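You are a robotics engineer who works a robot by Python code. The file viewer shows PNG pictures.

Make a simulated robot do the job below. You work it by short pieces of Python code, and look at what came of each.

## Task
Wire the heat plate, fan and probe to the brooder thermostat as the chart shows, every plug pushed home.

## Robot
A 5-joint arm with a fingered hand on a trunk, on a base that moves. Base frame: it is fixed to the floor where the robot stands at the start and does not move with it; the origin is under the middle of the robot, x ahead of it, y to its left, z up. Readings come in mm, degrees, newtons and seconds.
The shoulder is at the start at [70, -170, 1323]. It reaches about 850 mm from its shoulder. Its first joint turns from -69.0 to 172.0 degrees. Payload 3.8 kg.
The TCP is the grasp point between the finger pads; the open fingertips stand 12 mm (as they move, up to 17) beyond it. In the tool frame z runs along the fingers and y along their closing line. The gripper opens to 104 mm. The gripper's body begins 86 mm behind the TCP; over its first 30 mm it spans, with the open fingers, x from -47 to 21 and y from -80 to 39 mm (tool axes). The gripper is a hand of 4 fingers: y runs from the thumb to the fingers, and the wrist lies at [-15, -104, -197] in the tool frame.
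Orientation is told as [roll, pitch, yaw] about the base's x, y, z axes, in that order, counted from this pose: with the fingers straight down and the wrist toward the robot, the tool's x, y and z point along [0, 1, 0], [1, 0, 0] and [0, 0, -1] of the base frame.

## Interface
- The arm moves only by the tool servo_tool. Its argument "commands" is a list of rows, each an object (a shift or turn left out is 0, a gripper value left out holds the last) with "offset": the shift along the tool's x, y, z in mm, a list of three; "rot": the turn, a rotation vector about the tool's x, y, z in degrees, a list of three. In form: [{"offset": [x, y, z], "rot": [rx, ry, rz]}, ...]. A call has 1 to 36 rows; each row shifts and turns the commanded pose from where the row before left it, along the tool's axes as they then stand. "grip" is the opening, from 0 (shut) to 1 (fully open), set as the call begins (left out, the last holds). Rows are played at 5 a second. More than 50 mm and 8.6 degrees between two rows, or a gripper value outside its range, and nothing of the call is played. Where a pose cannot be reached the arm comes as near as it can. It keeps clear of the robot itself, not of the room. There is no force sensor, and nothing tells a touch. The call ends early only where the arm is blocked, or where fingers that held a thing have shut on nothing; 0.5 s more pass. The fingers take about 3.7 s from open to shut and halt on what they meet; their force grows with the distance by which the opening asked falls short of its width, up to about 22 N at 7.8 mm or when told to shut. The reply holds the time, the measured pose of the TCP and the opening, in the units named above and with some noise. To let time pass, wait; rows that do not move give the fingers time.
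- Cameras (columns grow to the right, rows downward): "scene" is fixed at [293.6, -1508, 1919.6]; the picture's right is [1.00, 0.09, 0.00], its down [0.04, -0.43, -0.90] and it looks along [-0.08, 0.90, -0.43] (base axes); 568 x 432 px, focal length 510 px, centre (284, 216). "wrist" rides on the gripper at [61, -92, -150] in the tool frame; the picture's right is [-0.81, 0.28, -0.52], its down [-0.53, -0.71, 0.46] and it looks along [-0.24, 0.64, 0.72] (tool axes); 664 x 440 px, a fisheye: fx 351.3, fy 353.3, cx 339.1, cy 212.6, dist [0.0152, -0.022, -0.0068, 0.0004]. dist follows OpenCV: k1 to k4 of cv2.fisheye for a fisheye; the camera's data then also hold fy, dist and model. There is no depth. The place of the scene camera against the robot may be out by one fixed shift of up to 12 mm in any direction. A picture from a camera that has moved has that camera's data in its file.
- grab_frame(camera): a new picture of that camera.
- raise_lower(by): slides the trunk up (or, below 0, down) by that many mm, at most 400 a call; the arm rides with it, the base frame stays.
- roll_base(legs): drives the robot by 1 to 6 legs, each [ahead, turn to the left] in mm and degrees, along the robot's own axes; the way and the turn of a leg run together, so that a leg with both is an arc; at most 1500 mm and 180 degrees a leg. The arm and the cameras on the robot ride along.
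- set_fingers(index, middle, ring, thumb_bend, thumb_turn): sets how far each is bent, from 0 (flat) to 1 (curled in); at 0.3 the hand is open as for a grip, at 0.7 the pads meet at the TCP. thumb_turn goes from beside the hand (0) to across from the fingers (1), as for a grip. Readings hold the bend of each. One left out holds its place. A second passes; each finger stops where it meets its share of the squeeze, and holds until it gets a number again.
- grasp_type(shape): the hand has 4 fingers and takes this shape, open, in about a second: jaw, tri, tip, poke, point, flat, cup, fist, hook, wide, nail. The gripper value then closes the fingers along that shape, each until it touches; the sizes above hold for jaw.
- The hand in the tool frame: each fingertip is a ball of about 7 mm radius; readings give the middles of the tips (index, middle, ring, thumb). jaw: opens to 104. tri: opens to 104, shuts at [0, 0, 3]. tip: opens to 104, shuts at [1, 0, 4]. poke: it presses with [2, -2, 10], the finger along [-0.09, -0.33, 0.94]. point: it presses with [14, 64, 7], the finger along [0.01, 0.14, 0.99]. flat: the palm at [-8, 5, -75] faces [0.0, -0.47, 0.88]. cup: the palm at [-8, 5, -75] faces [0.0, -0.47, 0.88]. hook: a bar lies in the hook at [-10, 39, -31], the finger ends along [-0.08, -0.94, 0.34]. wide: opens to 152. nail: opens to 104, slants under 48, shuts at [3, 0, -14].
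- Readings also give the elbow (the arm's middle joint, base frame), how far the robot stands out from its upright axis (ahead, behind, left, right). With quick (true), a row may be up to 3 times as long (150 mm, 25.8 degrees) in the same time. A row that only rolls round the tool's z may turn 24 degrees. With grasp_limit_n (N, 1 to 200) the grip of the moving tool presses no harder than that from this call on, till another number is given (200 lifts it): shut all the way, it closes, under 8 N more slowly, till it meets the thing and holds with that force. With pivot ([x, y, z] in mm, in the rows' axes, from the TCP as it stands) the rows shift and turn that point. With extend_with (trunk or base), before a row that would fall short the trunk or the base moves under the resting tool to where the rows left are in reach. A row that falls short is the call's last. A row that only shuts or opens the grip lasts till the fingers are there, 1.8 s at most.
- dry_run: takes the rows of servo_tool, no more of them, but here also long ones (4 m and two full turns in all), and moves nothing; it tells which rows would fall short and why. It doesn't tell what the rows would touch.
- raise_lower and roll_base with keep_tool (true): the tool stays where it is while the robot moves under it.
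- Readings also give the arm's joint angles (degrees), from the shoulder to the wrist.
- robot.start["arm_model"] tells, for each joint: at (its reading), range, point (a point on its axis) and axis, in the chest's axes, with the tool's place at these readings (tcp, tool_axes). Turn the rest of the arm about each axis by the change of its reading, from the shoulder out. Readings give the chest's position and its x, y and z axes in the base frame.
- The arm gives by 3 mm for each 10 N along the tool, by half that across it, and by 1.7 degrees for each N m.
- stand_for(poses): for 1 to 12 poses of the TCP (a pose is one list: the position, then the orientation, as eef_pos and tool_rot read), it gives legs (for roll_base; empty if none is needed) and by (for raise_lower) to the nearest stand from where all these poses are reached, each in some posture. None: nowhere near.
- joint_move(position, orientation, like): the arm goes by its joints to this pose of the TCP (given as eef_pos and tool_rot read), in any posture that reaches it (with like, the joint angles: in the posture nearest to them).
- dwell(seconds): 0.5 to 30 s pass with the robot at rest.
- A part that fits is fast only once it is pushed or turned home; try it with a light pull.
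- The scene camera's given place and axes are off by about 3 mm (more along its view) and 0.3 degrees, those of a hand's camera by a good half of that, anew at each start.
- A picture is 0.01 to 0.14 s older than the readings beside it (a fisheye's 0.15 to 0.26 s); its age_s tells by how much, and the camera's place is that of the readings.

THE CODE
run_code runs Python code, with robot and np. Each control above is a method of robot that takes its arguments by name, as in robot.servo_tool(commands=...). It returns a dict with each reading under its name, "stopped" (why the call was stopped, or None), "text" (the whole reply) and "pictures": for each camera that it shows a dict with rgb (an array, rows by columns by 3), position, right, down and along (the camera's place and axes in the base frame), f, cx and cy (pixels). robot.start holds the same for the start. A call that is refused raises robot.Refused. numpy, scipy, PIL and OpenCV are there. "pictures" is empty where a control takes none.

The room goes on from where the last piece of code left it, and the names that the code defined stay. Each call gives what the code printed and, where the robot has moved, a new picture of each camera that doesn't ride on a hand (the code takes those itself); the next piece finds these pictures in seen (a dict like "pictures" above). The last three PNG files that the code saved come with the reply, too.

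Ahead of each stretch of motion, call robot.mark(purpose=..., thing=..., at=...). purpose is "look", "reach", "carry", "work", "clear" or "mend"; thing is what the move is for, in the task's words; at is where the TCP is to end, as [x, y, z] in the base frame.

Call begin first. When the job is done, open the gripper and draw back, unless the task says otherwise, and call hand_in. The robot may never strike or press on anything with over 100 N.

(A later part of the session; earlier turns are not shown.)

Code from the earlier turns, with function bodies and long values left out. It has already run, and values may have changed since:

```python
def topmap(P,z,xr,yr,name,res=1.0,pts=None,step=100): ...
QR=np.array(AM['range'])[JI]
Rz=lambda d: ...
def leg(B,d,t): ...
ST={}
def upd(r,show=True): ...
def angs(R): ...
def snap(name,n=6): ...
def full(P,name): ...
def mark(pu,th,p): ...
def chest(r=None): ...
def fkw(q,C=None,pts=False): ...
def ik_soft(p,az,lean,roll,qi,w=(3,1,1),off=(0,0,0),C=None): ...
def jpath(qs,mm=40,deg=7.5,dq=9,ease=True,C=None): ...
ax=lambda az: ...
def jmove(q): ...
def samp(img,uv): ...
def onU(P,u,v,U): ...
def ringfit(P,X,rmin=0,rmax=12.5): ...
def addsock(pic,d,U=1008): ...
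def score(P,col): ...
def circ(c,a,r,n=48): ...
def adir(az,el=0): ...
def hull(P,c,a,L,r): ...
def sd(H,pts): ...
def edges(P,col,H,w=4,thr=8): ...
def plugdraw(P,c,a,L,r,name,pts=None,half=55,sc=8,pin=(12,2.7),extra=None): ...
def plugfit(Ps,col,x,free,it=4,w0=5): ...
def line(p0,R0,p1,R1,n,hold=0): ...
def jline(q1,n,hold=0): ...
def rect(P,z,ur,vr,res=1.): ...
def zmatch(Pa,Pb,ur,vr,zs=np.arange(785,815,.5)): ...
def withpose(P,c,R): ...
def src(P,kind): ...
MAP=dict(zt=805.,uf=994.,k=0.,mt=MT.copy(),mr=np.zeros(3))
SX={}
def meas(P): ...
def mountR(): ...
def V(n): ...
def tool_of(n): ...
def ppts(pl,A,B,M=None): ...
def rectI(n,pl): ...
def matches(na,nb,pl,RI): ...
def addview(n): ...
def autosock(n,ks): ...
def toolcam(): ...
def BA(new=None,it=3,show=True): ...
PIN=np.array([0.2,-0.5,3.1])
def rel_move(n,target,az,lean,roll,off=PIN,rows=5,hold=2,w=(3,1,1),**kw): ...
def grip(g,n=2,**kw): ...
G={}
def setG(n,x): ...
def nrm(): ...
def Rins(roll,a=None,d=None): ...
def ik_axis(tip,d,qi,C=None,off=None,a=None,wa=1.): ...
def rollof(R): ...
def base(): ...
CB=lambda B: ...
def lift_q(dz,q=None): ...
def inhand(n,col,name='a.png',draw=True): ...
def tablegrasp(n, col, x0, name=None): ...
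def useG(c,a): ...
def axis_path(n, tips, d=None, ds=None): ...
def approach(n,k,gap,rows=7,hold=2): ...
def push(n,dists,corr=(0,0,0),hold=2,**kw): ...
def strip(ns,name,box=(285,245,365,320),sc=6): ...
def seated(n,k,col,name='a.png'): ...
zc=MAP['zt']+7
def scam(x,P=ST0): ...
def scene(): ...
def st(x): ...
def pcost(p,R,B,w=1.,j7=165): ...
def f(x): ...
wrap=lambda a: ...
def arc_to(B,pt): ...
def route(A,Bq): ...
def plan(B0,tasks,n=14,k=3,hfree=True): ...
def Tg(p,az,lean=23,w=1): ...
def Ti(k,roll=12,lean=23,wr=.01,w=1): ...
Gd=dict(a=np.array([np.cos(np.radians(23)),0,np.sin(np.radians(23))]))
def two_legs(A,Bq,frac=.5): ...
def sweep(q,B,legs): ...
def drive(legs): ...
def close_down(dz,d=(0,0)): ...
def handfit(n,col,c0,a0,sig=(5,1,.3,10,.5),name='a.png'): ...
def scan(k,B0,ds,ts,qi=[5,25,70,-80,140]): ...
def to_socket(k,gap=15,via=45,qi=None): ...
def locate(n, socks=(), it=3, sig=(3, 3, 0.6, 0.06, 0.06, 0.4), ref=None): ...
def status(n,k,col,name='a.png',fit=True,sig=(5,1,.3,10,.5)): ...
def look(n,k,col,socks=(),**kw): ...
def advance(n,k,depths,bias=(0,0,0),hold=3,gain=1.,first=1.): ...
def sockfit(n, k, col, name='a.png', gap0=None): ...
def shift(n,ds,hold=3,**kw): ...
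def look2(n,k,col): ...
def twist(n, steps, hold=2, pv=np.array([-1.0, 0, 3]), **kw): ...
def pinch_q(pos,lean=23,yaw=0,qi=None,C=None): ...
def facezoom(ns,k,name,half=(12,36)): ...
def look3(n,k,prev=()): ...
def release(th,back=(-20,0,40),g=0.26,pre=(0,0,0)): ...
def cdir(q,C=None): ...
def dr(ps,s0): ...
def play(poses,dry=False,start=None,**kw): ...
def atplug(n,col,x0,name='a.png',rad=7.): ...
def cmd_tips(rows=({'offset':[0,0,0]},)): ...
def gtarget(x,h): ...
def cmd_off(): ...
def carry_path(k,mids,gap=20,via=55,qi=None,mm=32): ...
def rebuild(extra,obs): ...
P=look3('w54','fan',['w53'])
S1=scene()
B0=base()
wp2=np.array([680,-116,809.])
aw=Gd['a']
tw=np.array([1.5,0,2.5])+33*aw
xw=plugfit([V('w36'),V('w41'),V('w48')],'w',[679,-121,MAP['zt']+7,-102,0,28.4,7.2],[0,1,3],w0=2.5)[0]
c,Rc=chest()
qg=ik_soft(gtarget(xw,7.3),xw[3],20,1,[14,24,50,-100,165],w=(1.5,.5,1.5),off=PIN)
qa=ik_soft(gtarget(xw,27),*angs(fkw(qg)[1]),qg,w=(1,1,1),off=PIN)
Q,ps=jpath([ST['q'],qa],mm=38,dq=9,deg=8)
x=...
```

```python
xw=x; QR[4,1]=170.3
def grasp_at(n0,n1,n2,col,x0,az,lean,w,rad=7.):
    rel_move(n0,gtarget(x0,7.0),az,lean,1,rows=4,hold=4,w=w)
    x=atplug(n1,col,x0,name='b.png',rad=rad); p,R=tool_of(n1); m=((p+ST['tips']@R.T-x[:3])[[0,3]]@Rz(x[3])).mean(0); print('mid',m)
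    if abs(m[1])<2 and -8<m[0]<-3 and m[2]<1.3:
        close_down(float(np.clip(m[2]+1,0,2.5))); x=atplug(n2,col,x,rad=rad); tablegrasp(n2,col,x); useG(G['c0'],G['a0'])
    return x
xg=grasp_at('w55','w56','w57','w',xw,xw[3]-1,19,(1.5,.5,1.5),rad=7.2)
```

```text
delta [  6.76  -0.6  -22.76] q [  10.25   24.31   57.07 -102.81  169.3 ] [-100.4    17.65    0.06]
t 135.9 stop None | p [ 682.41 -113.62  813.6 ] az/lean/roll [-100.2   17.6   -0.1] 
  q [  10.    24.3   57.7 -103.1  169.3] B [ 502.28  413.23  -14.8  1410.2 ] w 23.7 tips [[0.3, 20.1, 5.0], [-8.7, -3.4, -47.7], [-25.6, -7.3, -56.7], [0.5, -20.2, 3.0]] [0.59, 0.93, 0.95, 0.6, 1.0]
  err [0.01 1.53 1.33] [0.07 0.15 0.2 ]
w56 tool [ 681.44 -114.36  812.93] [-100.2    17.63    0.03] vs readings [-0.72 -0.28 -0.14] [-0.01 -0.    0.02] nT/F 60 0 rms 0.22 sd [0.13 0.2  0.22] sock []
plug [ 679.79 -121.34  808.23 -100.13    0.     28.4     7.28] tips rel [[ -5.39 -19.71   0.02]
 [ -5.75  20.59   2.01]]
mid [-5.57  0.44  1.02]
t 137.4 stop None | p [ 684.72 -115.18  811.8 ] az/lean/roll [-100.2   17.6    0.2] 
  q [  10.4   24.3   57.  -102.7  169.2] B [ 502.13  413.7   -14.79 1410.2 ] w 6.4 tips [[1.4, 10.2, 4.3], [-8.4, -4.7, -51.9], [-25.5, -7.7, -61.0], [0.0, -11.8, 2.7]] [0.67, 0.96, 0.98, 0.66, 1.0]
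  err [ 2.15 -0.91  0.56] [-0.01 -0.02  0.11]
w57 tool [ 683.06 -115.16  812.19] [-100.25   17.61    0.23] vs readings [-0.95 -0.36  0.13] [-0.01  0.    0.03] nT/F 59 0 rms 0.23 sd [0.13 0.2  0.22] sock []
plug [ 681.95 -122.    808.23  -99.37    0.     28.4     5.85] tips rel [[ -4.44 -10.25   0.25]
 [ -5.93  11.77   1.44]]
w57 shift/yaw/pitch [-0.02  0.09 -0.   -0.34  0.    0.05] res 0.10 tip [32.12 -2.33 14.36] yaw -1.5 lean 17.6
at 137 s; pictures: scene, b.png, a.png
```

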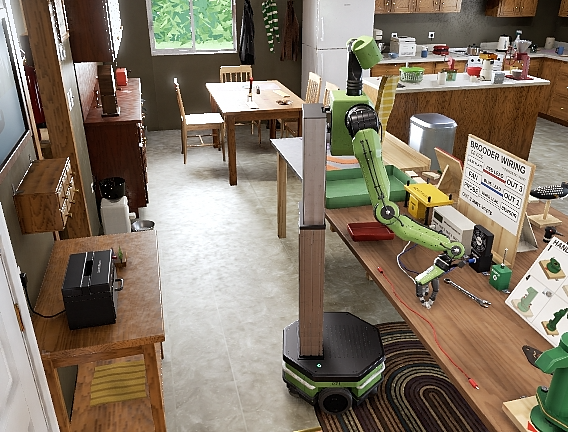

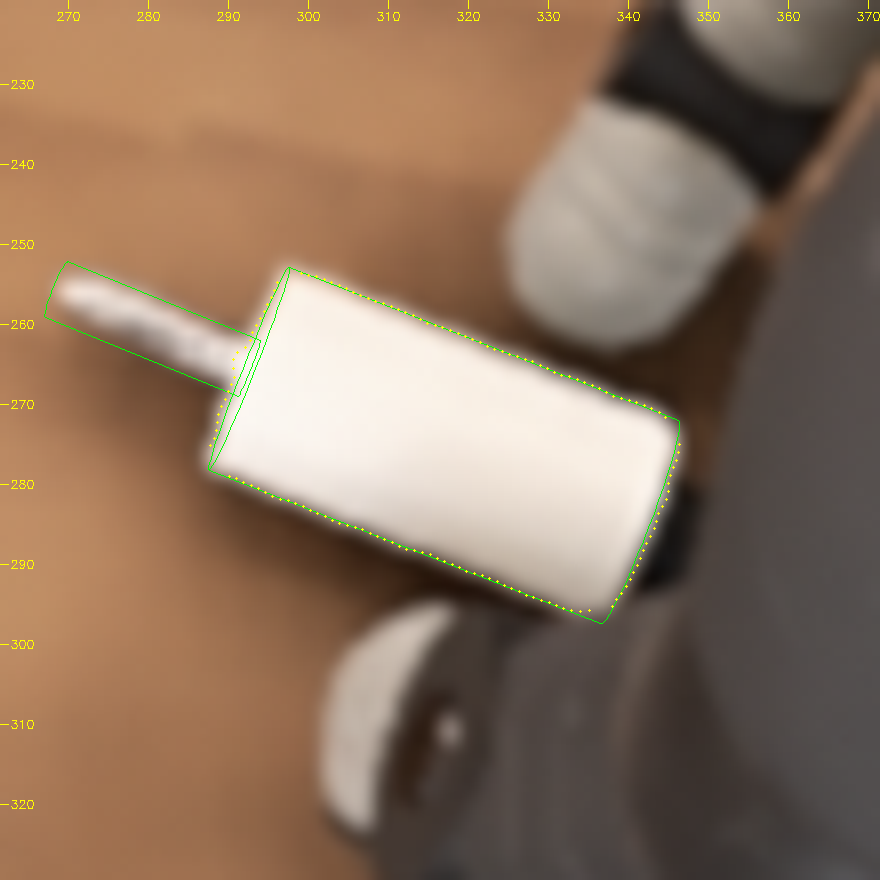

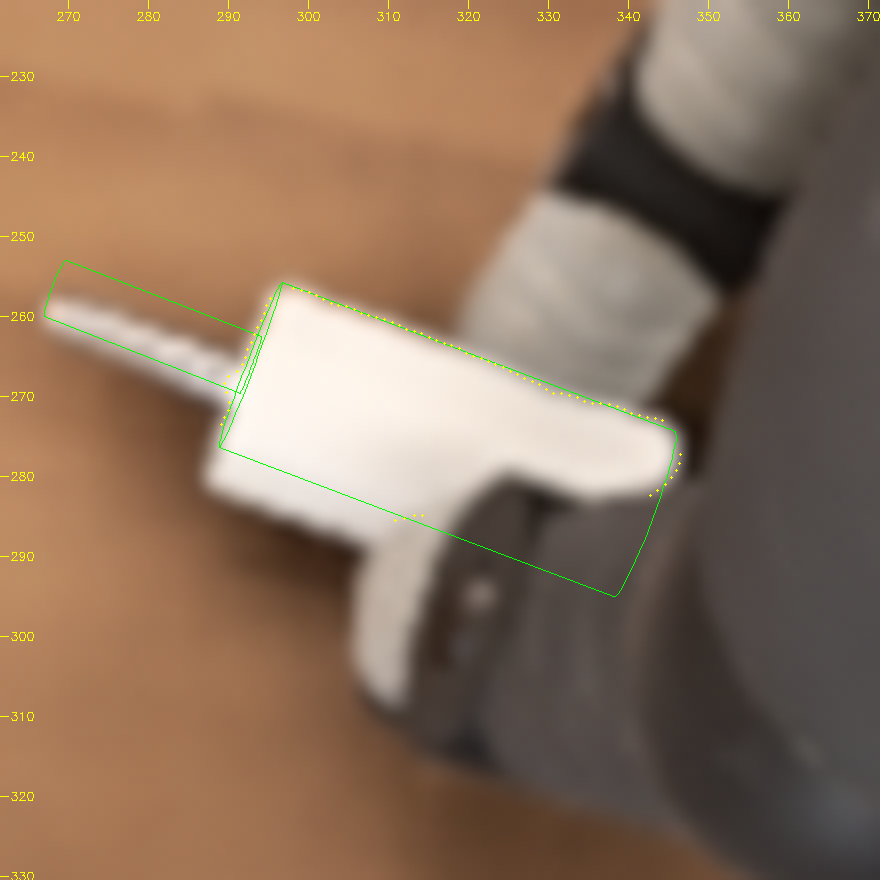

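```python
tablegrasp('w57','w',xg,name='c.png'); useG(G['c0'],G['a0'])
ps=carry_path('probe',[(.5,(815,-100,872))],qi=[16,16,65,-58,83],mm=30); off=cmd_off(); print(off)
ps=[(p-off*min(1,i/(len(ps)*.6)),R) for i,(p,R) in enumerate(ps)]
mark('carry','white lead plug to the probe',SX['probe']-nrm()*18)
if play(ps+[ps[-1]]*4): P=look('w58','probe','w',['probe']); full(P,'b.png'); print(cmd_off())
```

```text
w57 shift/yaw/pitch [-0.02  0.09 -0.   -0.34  0.    0.05] res 0.10 tip [32.12 -2.33 14.36] yaw -1.5 lean 17.6
qe [ 16.45  18.04  65.77 -63.63  81.75] roll 15.50673382712817 min margin 4.342095048116306
[ 680. -150.  817.] [-100.   18.   -0.]
[ 697. -148.  834.] [-97.  17.   1.]
[ 753. -145.  847.] [-83.  12.   6.]
[ 803. -136.  860.] [-69.  10.  11.]
[ 840. -124.  863.] [-55.   9.  13.]
[ 875. -111.  859.] [-39.   9.  16.]
[911. -95. 858.] [-23.  13.  17.]
[945. -73. 856.] [-8. 17. 15.]
[981. -65. 846.] [-1. 17. 16.]
[ 3.43 -0.31 -6.27]
t 142.3 stop None | p [947.38 -68.36 849.7 ] az/lean/roll [-1.8 17.2 15.7] 
  q [ 16.9  18.1  65.3 -63.8  82.1] B [ 502.34  413.1   -14.8  1410.2 ] w 6.7 tips [[2.0, 9.1, 4.2], [-8.9, -1.8, -58.8], [-25.0, -5.0, -66.5], [0.7, -12.3, 3.0]] [0.67, 1.0, 1.0, 0.66, 1.0]
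  err [ 4.35 -0.98 -6.26] [ 0.2  -0.02 -0.62]
w58 tool [947.25 -69.63 850.92] [-1.72 17.11 15.63] vs readings [-0.06 -0.54  1.21] [-0.08  0.04  0.03] nT/F 65 16 rms 0.37 sd [0.05 0.1  0.18] sock [-0.19  0.19 -0.08]
w58 shift/yaw/pitch [-0.02 -1.62  0.03 -0.22  0.01  0.11] res 0.14 tip [32.05 -4.08 14.36] yaw -1.8 lean 17.6
tip - socket [-19.21  -0.69   1.65] axis az/el 0.1 -0.0
[-1.17  0.92 -0.45]
at 142 s; pictures: scene, c.png, a.png, b.png
```

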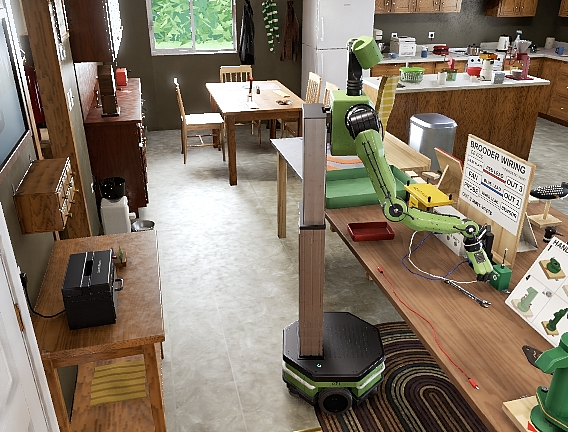

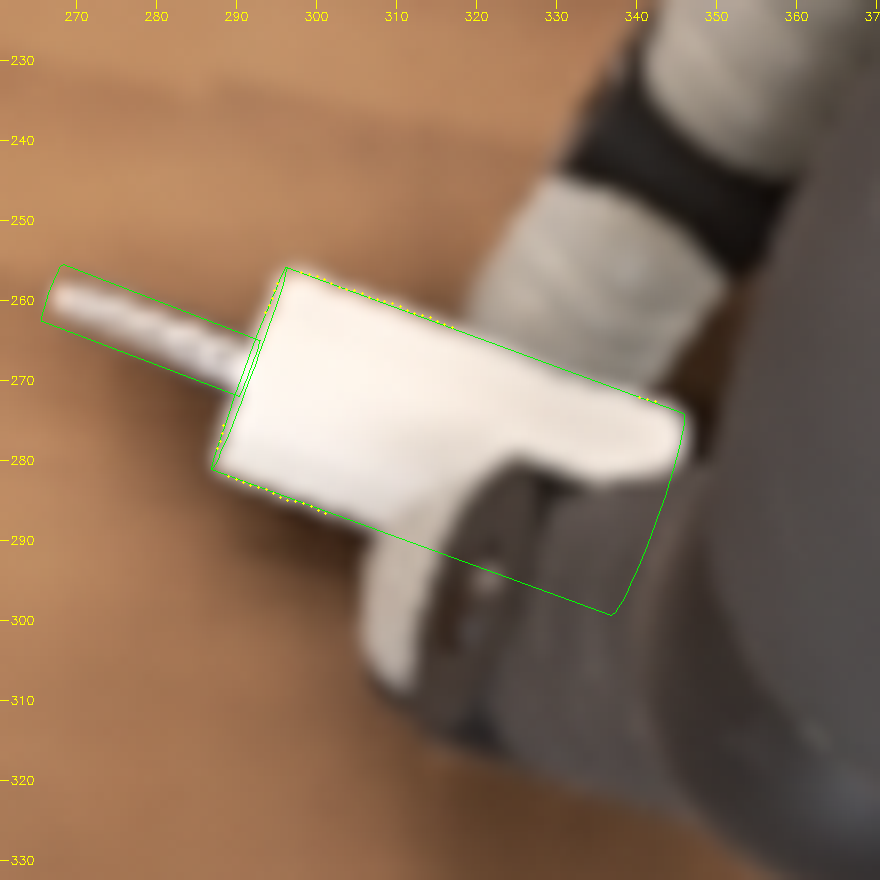

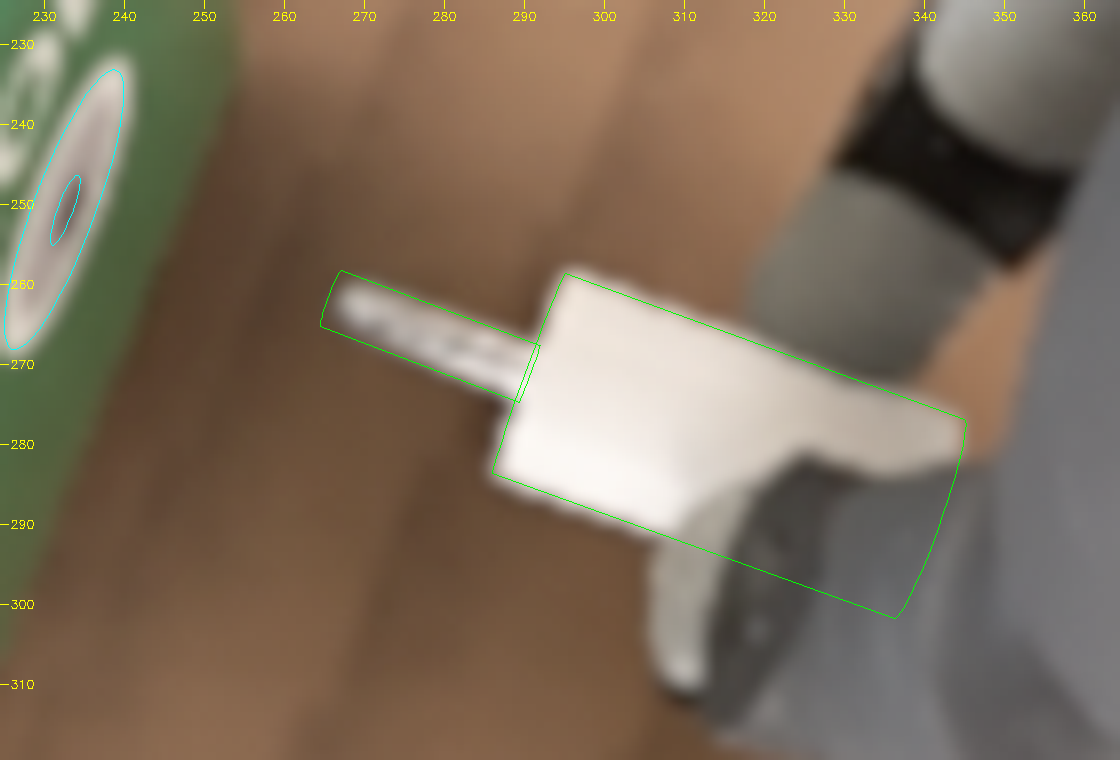

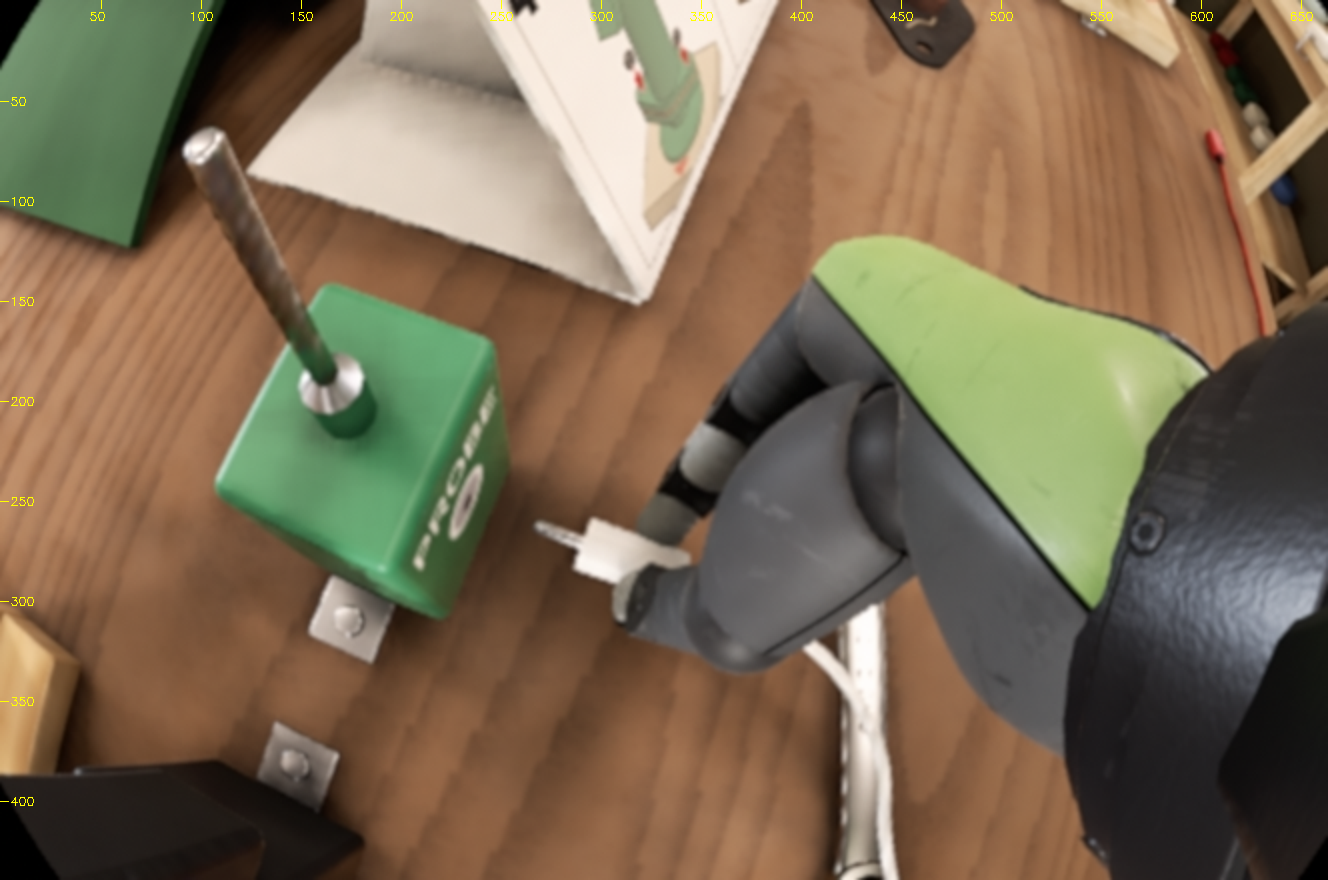

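```python
rebuild(['w54','w57','w58'],{'w58':['probe'],'w54':['probe']})
tablegrasp('w57','w',xg); status('w58','probe','w')
mark('work','white lead plug into the probe',SX['probe']-nrm()*18)
advance('w58','probe',[-15,-9,-4.5,-2],first=.5)
P=look('w59','probe','w')
```

```text
matches 3182 rms 0.28 sock rms 0.22 map [ 801.03  998.78   -7.46   58.76  -91.83 -148.87   -0.13   -0.01    0.07] sd [0.52 0.28 0.61 0.22 0.22 0.46 0.02 0.02 0.03]
{'sens': [998.0, 399.9, 846.0], 'o1': [998.4, 339.9, 846.0], 'o2': [998.9, 280.0, 846.1], 'o3': [999.3, 220.1, 846.1], 'hp': [995.7, 619.1, 846.1], 'probe': [1001.6, -64.9, 846.0], 'fan': [1000.4, 75.1, 846.1]}
  w54 tool [949.72  36.22 896.19] [-6.42 18.25 23.81] vs readings [-0.54  0.   -0.52] [-0.01 -0.01 -0.01] nT/nF 200 12
  w57 tool [ 683.37 -115.04  812.1 ] [-100.26   17.61    0.22] vs readings [-0.64 -0.23  0.03] [-0.01  0.    0.01] nT/nF 81 0
  w58 tool [947.38 -69.54 850.88] [-1.73 17.11 15.65] vs readings [ 0.08 -0.45  1.17] [-0.06  0.04  0.02] nT/nF 107 16
w57 shift/yaw/pitch [-0.01  0.08 -0.   -0.33  0.    0.05] res 0.10 tip [32.1  -2.26 14.46] yaw -1.5 lean 17.6
w58 shift/yaw/pitch [-0.03 -1.62  0.03 -0.24  0.01  0.11] res 0.14 tip [32.01 -4.01 14.46] yaw -1.8 lean 17.6
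tip - socket [-19.22  -0.59   1.74] axis az/el 0.1 0.0
q end [ 20.69  17.12  59.79 -62.27  81.2 ] roll 16.7
t 143.8 stop None | p [963.66 -68.8  849.5 ] az/lean/roll [-1.3 17.2 16.5] 
  q [ 20.1  17.2  60.7 -62.4  81.1] B [ 502.46  413.16  -14.8  1410.2 ] w 7.2 tips [[1.9, 10.3, 3.7], [-8.9, -1.8, -58.8], [-25.0, -5.0, -66.5], [1.1, -13.3, 2.8]] [0.67, 1.0, 1.0, 0.66, 1.0]
  err [-1.29  0.67  0.99] [-0.23 -0.07  0.42]
w59 tool [963.14 -68.31 848.29] [-1.37 17.2  16.55] vs readings [-0.44  0.72 -0.4 ] [ 0.04  0.01 -0.04] nT/F 118 0 rms 0.26 sd [0.16 0.25 0.22] sock []
w59 shift/yaw/pitch [ 0.34 -1.42  0.03  1.73  0.01  0.1 ] res 0.13 tip [32.39 -2.69 14.58] yaw 0.2 lean 17.6
tip - socket [-3.13 -0.39 -1.11] axis az/el -1.4 -0.4
at 144 s; pictures: scene, a.png
```

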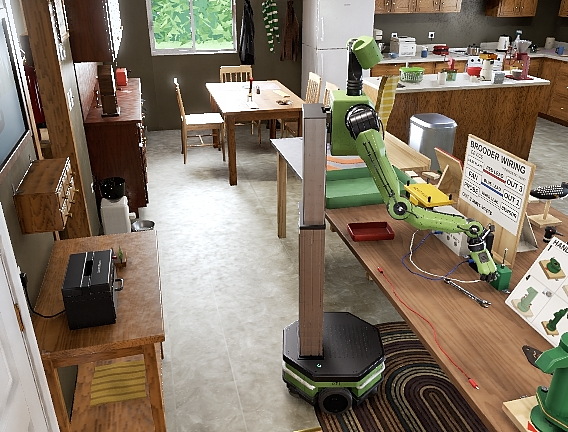

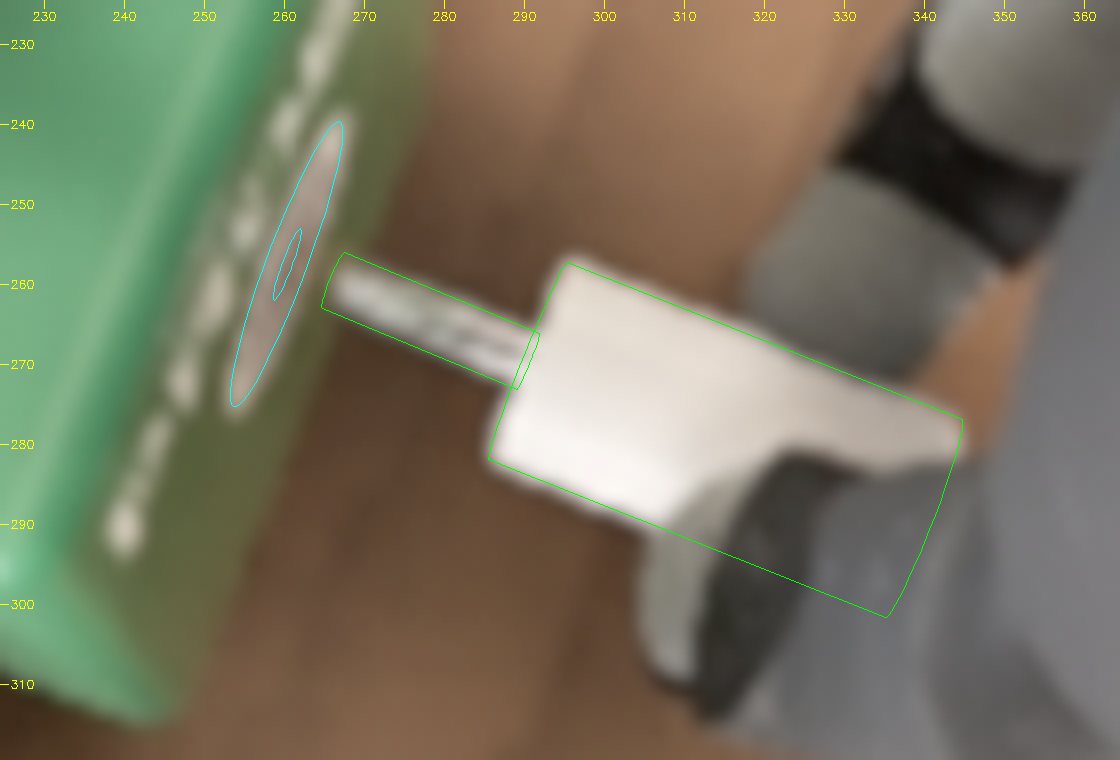

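```python
twist('w59',[(.8,.2,1.0,0),(2.3,.2,1.0,0),(4.3,.2,1.0,0),(6.7,.2,1.1,0),(9.2,.4,1.2,-.5)],hold=3)
P=look3('w60','probe',['w59']); status('w60','probe','w',name='c.png'); sockfit('w60','probe','w','b.png');
```

```text
q end [ 22.25  16.73  57.97 -62.23  81.07]
t 145.8 stop None | p [971.24 -67.75 849.3 ] az/lean/roll [-2.  17.1 17.3] 
  q [ 22.3  16.7  57.8 -62.1  81.1] B [ 501.9   413.67  -14.81 1410.4 ] w 6.2 tips [[0.7, 9.8, 3.9], [-8.8, -2.7, -58.7], [-25.0, -5.0, -66.5], [-0.1, -11.8, 3.2]] [0.68, 1.0, 1.0, 0.66, 1.0]
  err [-1.16  0.63 -0.76] [ 0.02 -0.05 -0.05]
w60 tool [970.97 -68.48 848.84] [-2.07 17.04 17.32] vs readings [-0.78 -0.72 -0.96] [ 0.02  0.05 -0.06] nT/F 115 0 rms 0.27 sd [0.17 0.25 0.23] sock []
tips [-29.12 -11.9   -3.44] [-29.35   8.61   3.41] mid [-29.23  -1.65  -0.01]
w60 shift/yaw/pitch [-0.06 -1.6   0.02 -0.24  0.01  0.14] res 0.16 tip [31.99 -4.   14.45] yaw -1.8 lean 17.6
tip - socket [ 4.35  0.34 -0.2 ] axis az/el -0.2 0.0
w60 probe gap 9.8 az -0.5 lateral 0.32
at 146 s; pictures: scene, a.png, c.png, b.png
```

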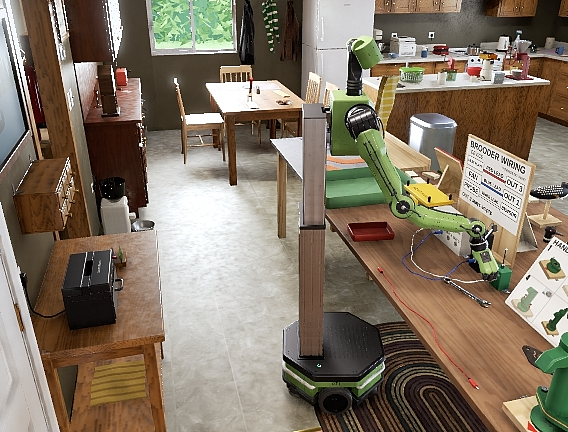

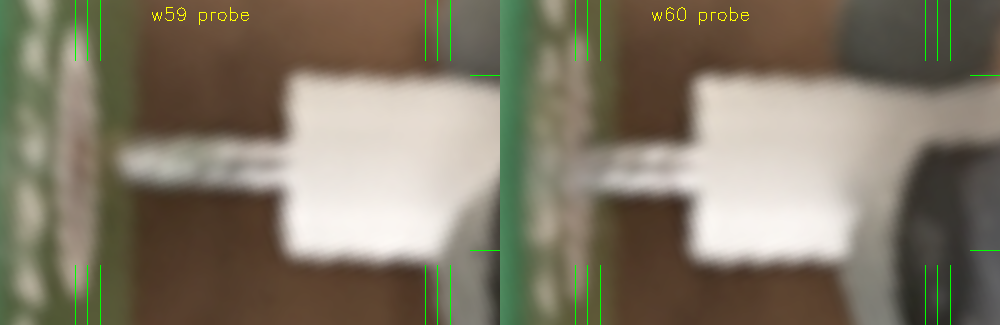

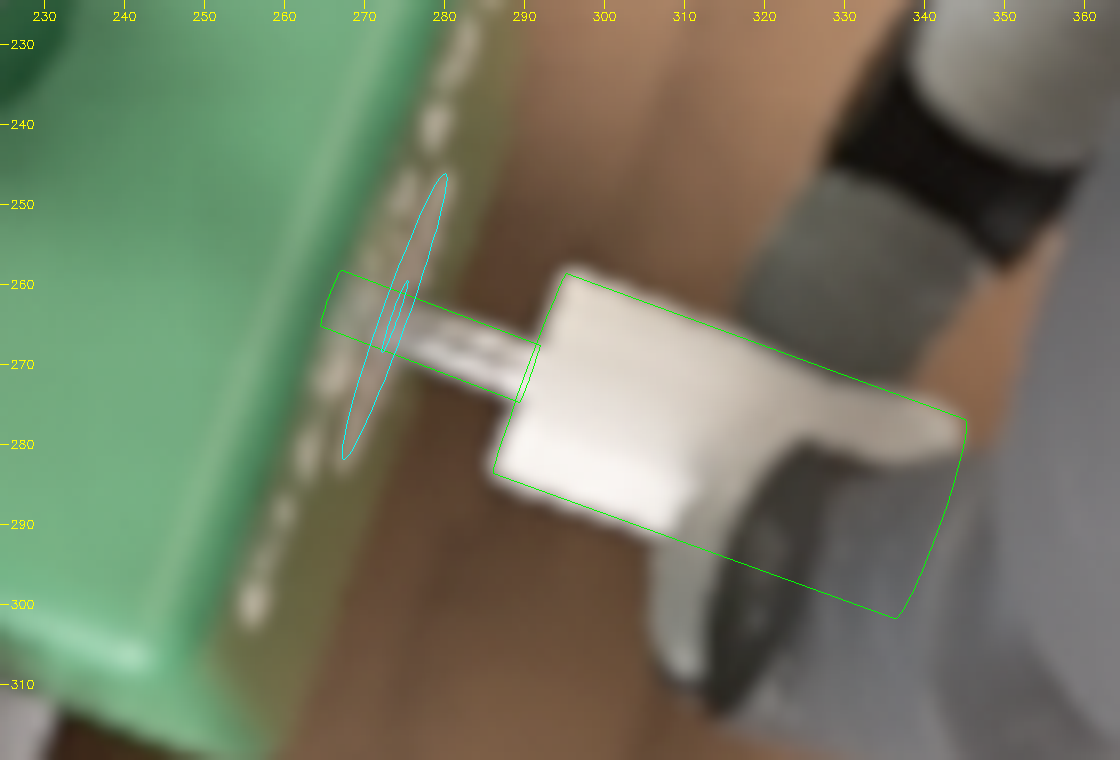

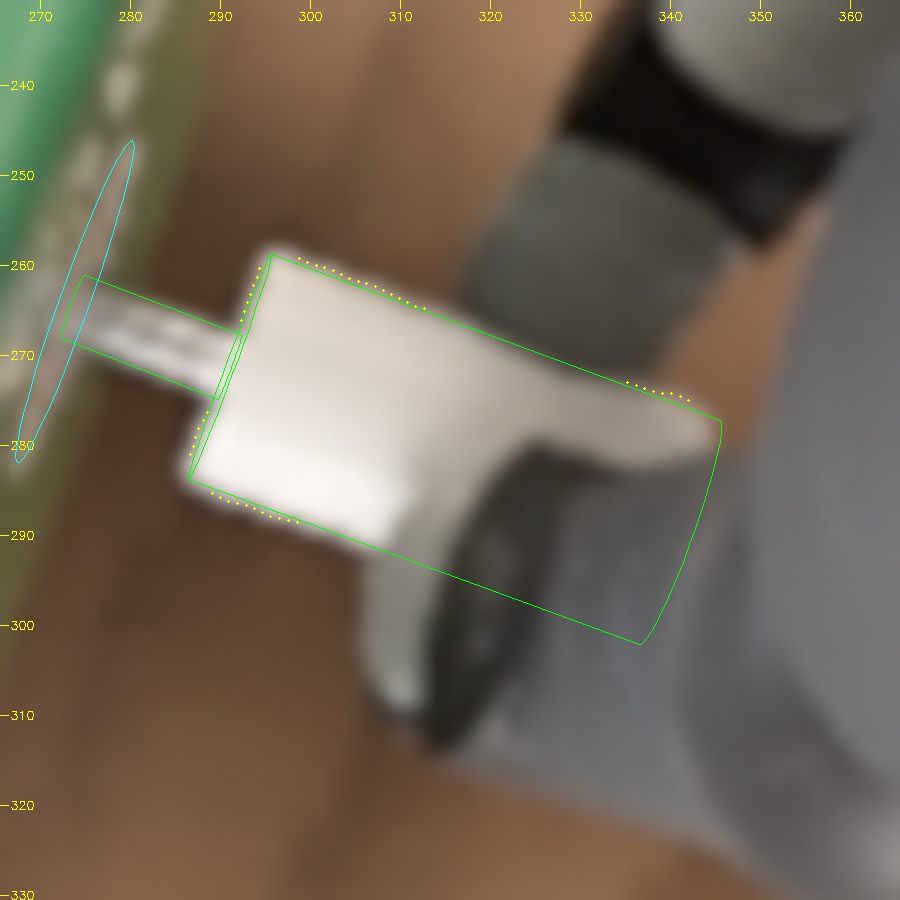

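```python
twist('w60',[(2.5,.1,0,-.5),(5,.3,.1,-1),(8,.7,.2,-1.5),(11,1.2,.4,-2),(14,1.8,.6,-2.5),(17,2.4,.8,-3)],hold=3)
P=look3('w61','probe',['w60']); sockfit('w61','probe','w','b.png'); print(cmd_off())
```

```text
q end [ 27.38  15.65  50.76 -62.31  82.76]
t 147.7 stop None | p [980.03 -67.78 851.  ] az/lean/roll [-5.8 15.  19.8] 
  q [ 26.9  16.   51.5 -63.7  82.6] B [ 499.25  413.97  -14.84 1410.6 ] w 5.5 tips [[0.7, 9.8, 3.9], [-8.8, -2.7, -58.7], [-25.0, -5.0, -66.5], [-2.5, -10.4, 2.4]] [0.67, 1.0, 1.0, 0.66, 1.0]
  err [-9.26 -2.08  0.09] [ 0.07  1.04 -0.23]
w61 tool [979.27 -67.62 849.84] [-5.82 15.   19.87] vs readings [-0.81 -0.26 -0.88] [ 0.04 -0.03 -0.04] nT/F 143 0 rms 0.23 sd [0.13 0.25 0.25] sock []
tips [-21.46 -10.81  -2.86] [-23.02   8.24   4.59] mid [-22.24  -1.28   0.87]
w61 probe gap 4.7 az -1.2 lateral 0.25
[ 9.73  1.42 -1.64]
at 148 s; pictures: scene, a.png, b.png
```

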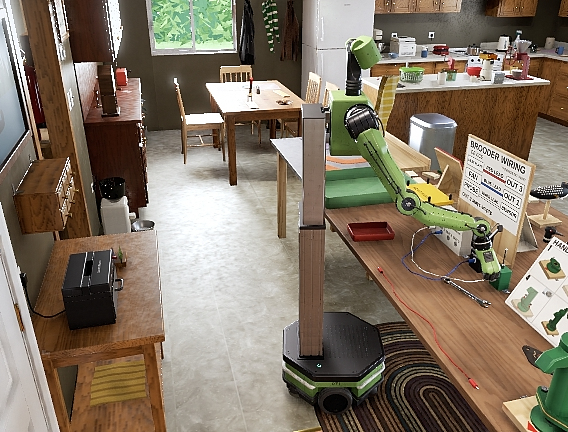

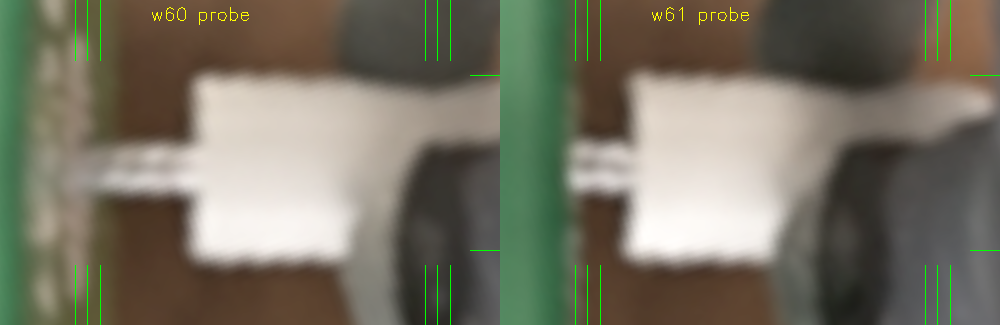

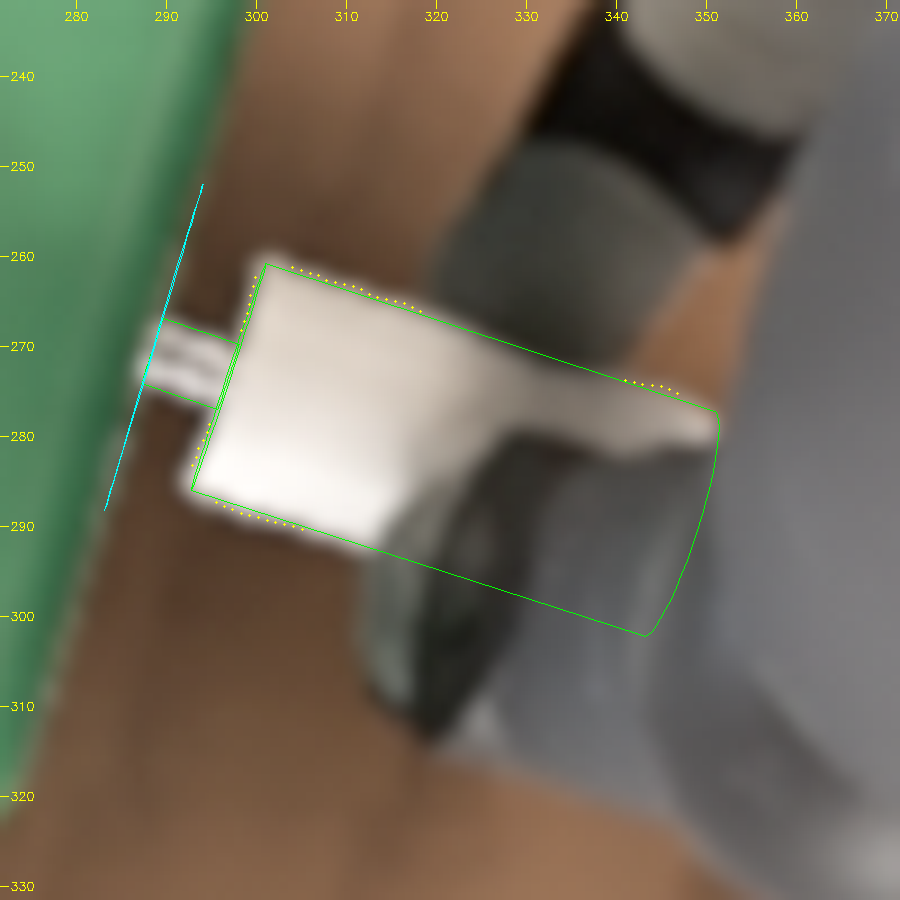

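```python
twist('w61',[(2.5,.1,-.2,0),(5,.3,-.4,0),(7.5,.5,-.5,0),(10,.7,-.5,0)],hold=3)
P=look3('w62','probe',['w61']); print(cmd_off()); full(P,'b.png')
```

```text
q end [ 29.52  15.5   47.26 -62.22  82.18]
t 149.2 stop None | p [987.9 -68.  852.4] az/lean/roll [-6.  15.1 20.5] 
  q [ 29.1  15.6  48.  -62.4  82.6] B [ 499.    412.05  -14.82 1410.6 ] w 5.4 tips [[1.7, 9.8, 4.3], [-8.8, -2.7, -58.7], [-25.0, -5.0, -66.5], [-6.2, -9.9, 1.3]] [0.67, 1.0, 1.0, 0.66, 1.0]
  err [-2.6  -1.21  1.57] [-0.01 -0.11 -0.24]
w62 tool [987.73 -67.88 850.93] [-6.04 15.18 20.44] vs readings [-0.73  0.3  -0.89] [ 0.01  0.01 -0.05] nT/F 135 0 rms 0.25 sd [0.14 0.26 0.25] sock []
tips [-11.95 -11.07  -1.95] [-18.4    7.89   5.7 ] mid [-15.17  -1.59   1.87]
[ 9.82  3.39 -2.64]
at 149 s; pictures: scene, a.png, b.png
```

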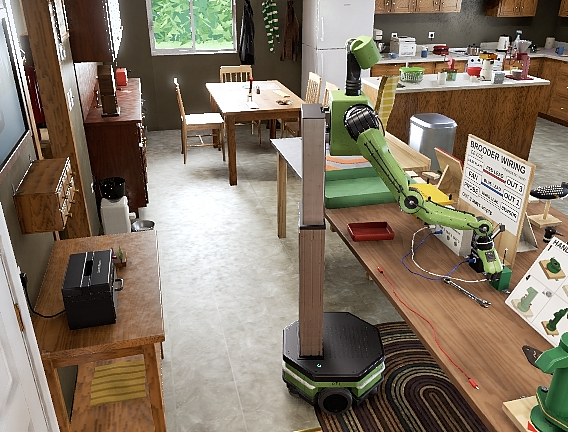

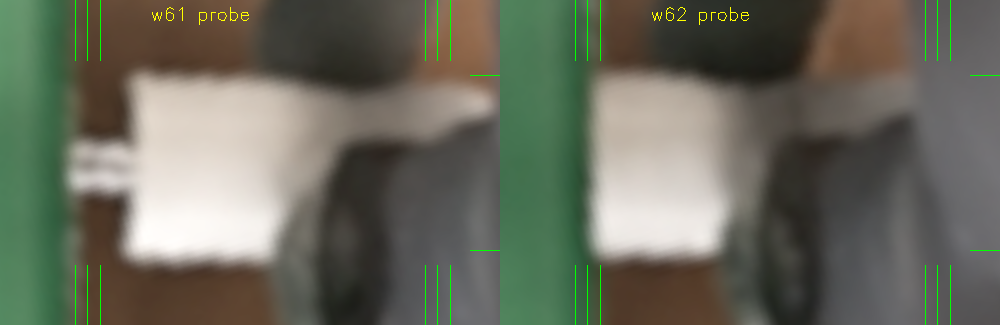

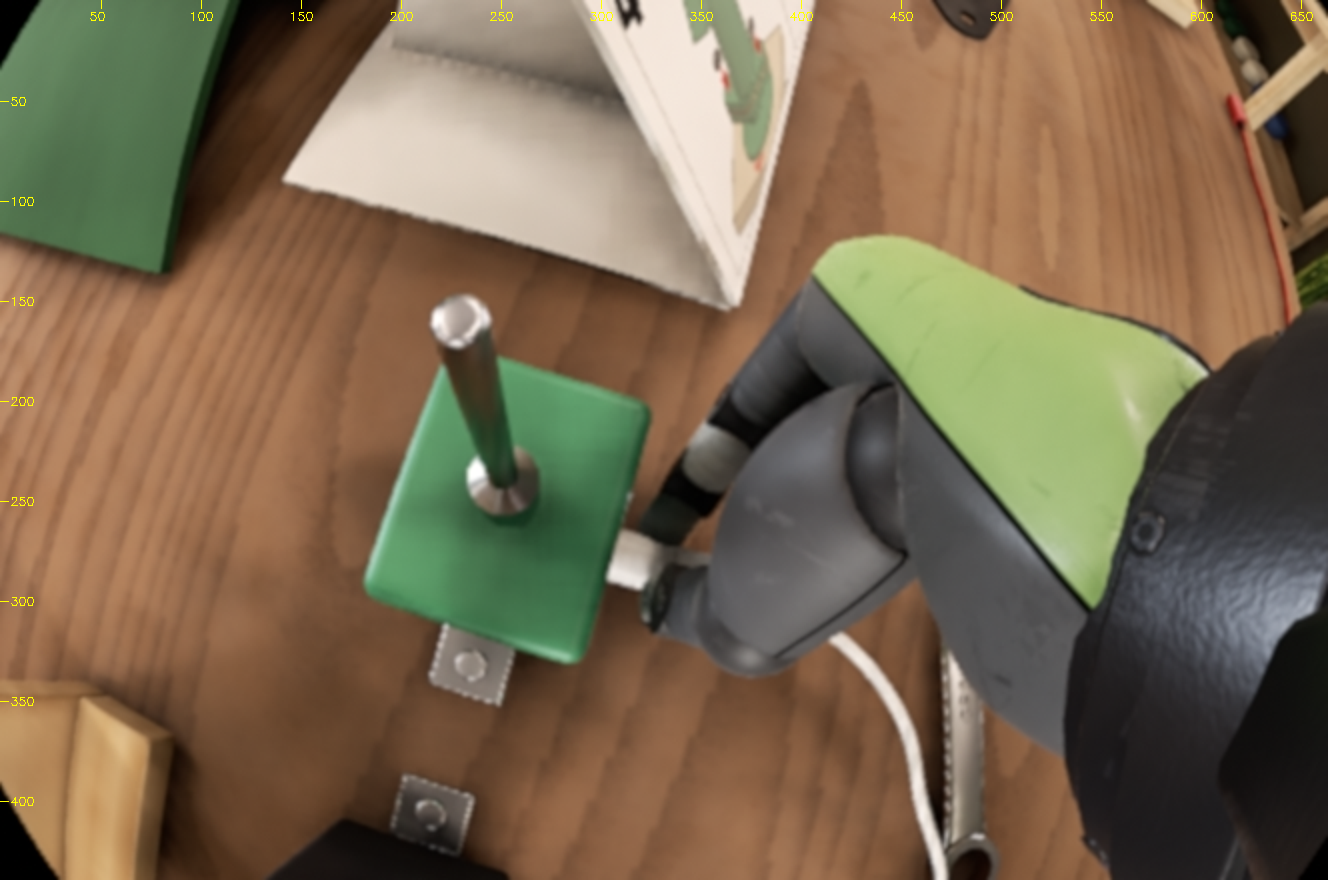

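```python
twist('w62',[(-4,-.6,.2,0),(-8.5,-1.3,.4,0),(-12.5,-2,.6,0),(-14.7,-2.2,.6,0)],hold=3)
P=look3('w63','probe',['w62']); print(cmd_off())
```

```text
q end [ 25.48  16.42  53.69 -64.26  83.15]
t 150.7 stop None | p [984.26 -68.1  851.3 ] az/lean/roll [-5.4 15.9 19.4] 
  q [ 26.4  16.1  52.6 -63.3  83. ] B [ 503.35  412.95  -14.74 1410.6 ] w 5.1 tips [[2.5, 7.9, 3.1], [-8.8, -2.7, -58.7], [-25.0, -5.0, -66.5], [-3.7, -11.6, 2.5]] [0.69, 1.0, 1.0, 0.66, 1.0]
  err [ 9.23  3.32 -1.1 ] [ 0.04 -0.58  0.36]
w63 tool [984.53 -68.53 851.53] [-5.43 15.84 19.43] vs readings [-0.34  0.15 -0.54] [ 0.    0.03 -0.  ] nT/F 136 0 rms 0.28 sd [0.13 0.26 0.25] sock []
tips [-14.46 -10.54   0.74] [-18.79   8.71   6.18] mid [-16.62  -0.92   3.46]
[-0.38  0.8  -2.92]
at 151 s; pictures: scene, a.png
```

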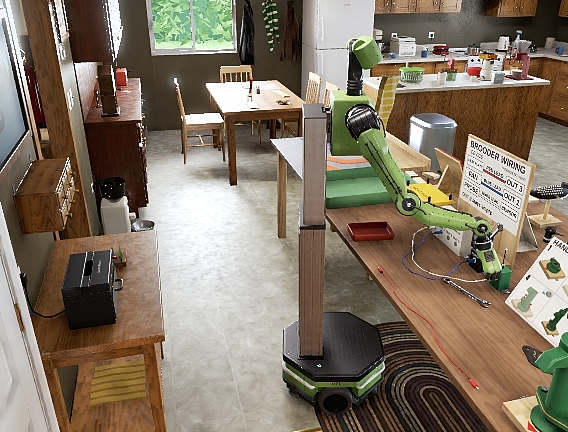

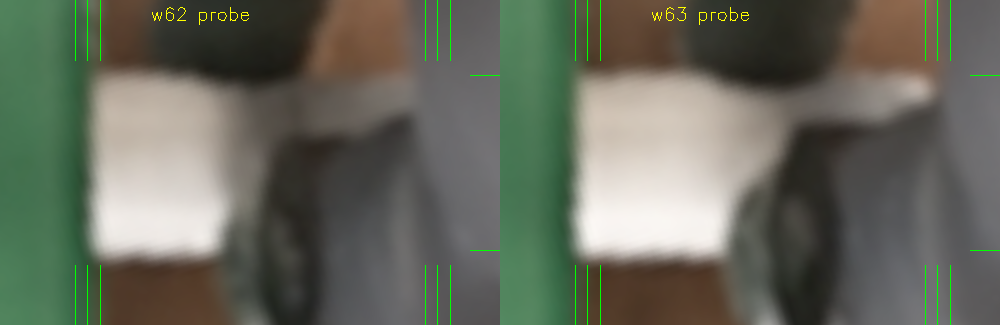

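```python
release('white lead plug',back=(-38,-12,48),pre=(1,0,1.5))
P=look3('w64','probe',['w63']); full(P,'b.png')
S1=scene(); topmap(S1,zc-3,(550,1020),(-560,750),'c.png',1,step=50)
B0=base(); print(B0,ST['q'])
for n in ('w8','w2'):
    print(plugfit([V(n)],'r',[614,148,MAP['zt']+7,88,0,28,7],[0,1,3,6],w0=5)[0])
```

```text
t 153.2 stop None | p [946.46 -81.51 898.5 ] az/lean/roll [-6.7 15.4 15.3] 
  q [ 17.9  20.   73.5 -75.9  85.1] B [ 502.72  413.28  -14.79 1409.6 ] w 30.0 tips [[-0.1, 21.0, 3.8], [-8.3, -4.3, -47.4], [-24.6, -7.9, -55.3], [0.6, -21.3, 2.2]] [0.59, 0.93, 0.95, 0.58, 1.0]
  err [-1.18 -0.75 -2.1 ] [-0.13 -0.19  0.06]
w64 tool [946.41 -80.58 898.28] [-6.75 15.31 15.41] vs readings [-0.14  0.38 -0.12] [ 0.01  0.04 -0.02] nT/F 102 0 rms 0.25 sd [0.14 0.23 0.22] sock []
tips [-56.55 -34.87  43.15] [-51.56   5.14  56.06] mid [-54.05 -14.86  49.61]
[ 521.55  408.66  -14.79 1409.6 ] [ 17.9  20.   73.5 -75.9  85.1]
[613.98 150.64 808.03  90.74   0.    28.     6.99]
[614.25 149.53 808.03  90.3    0.    28.     7.33]
at 153 s; pictures: scene, a.png, b.png, c.png
```

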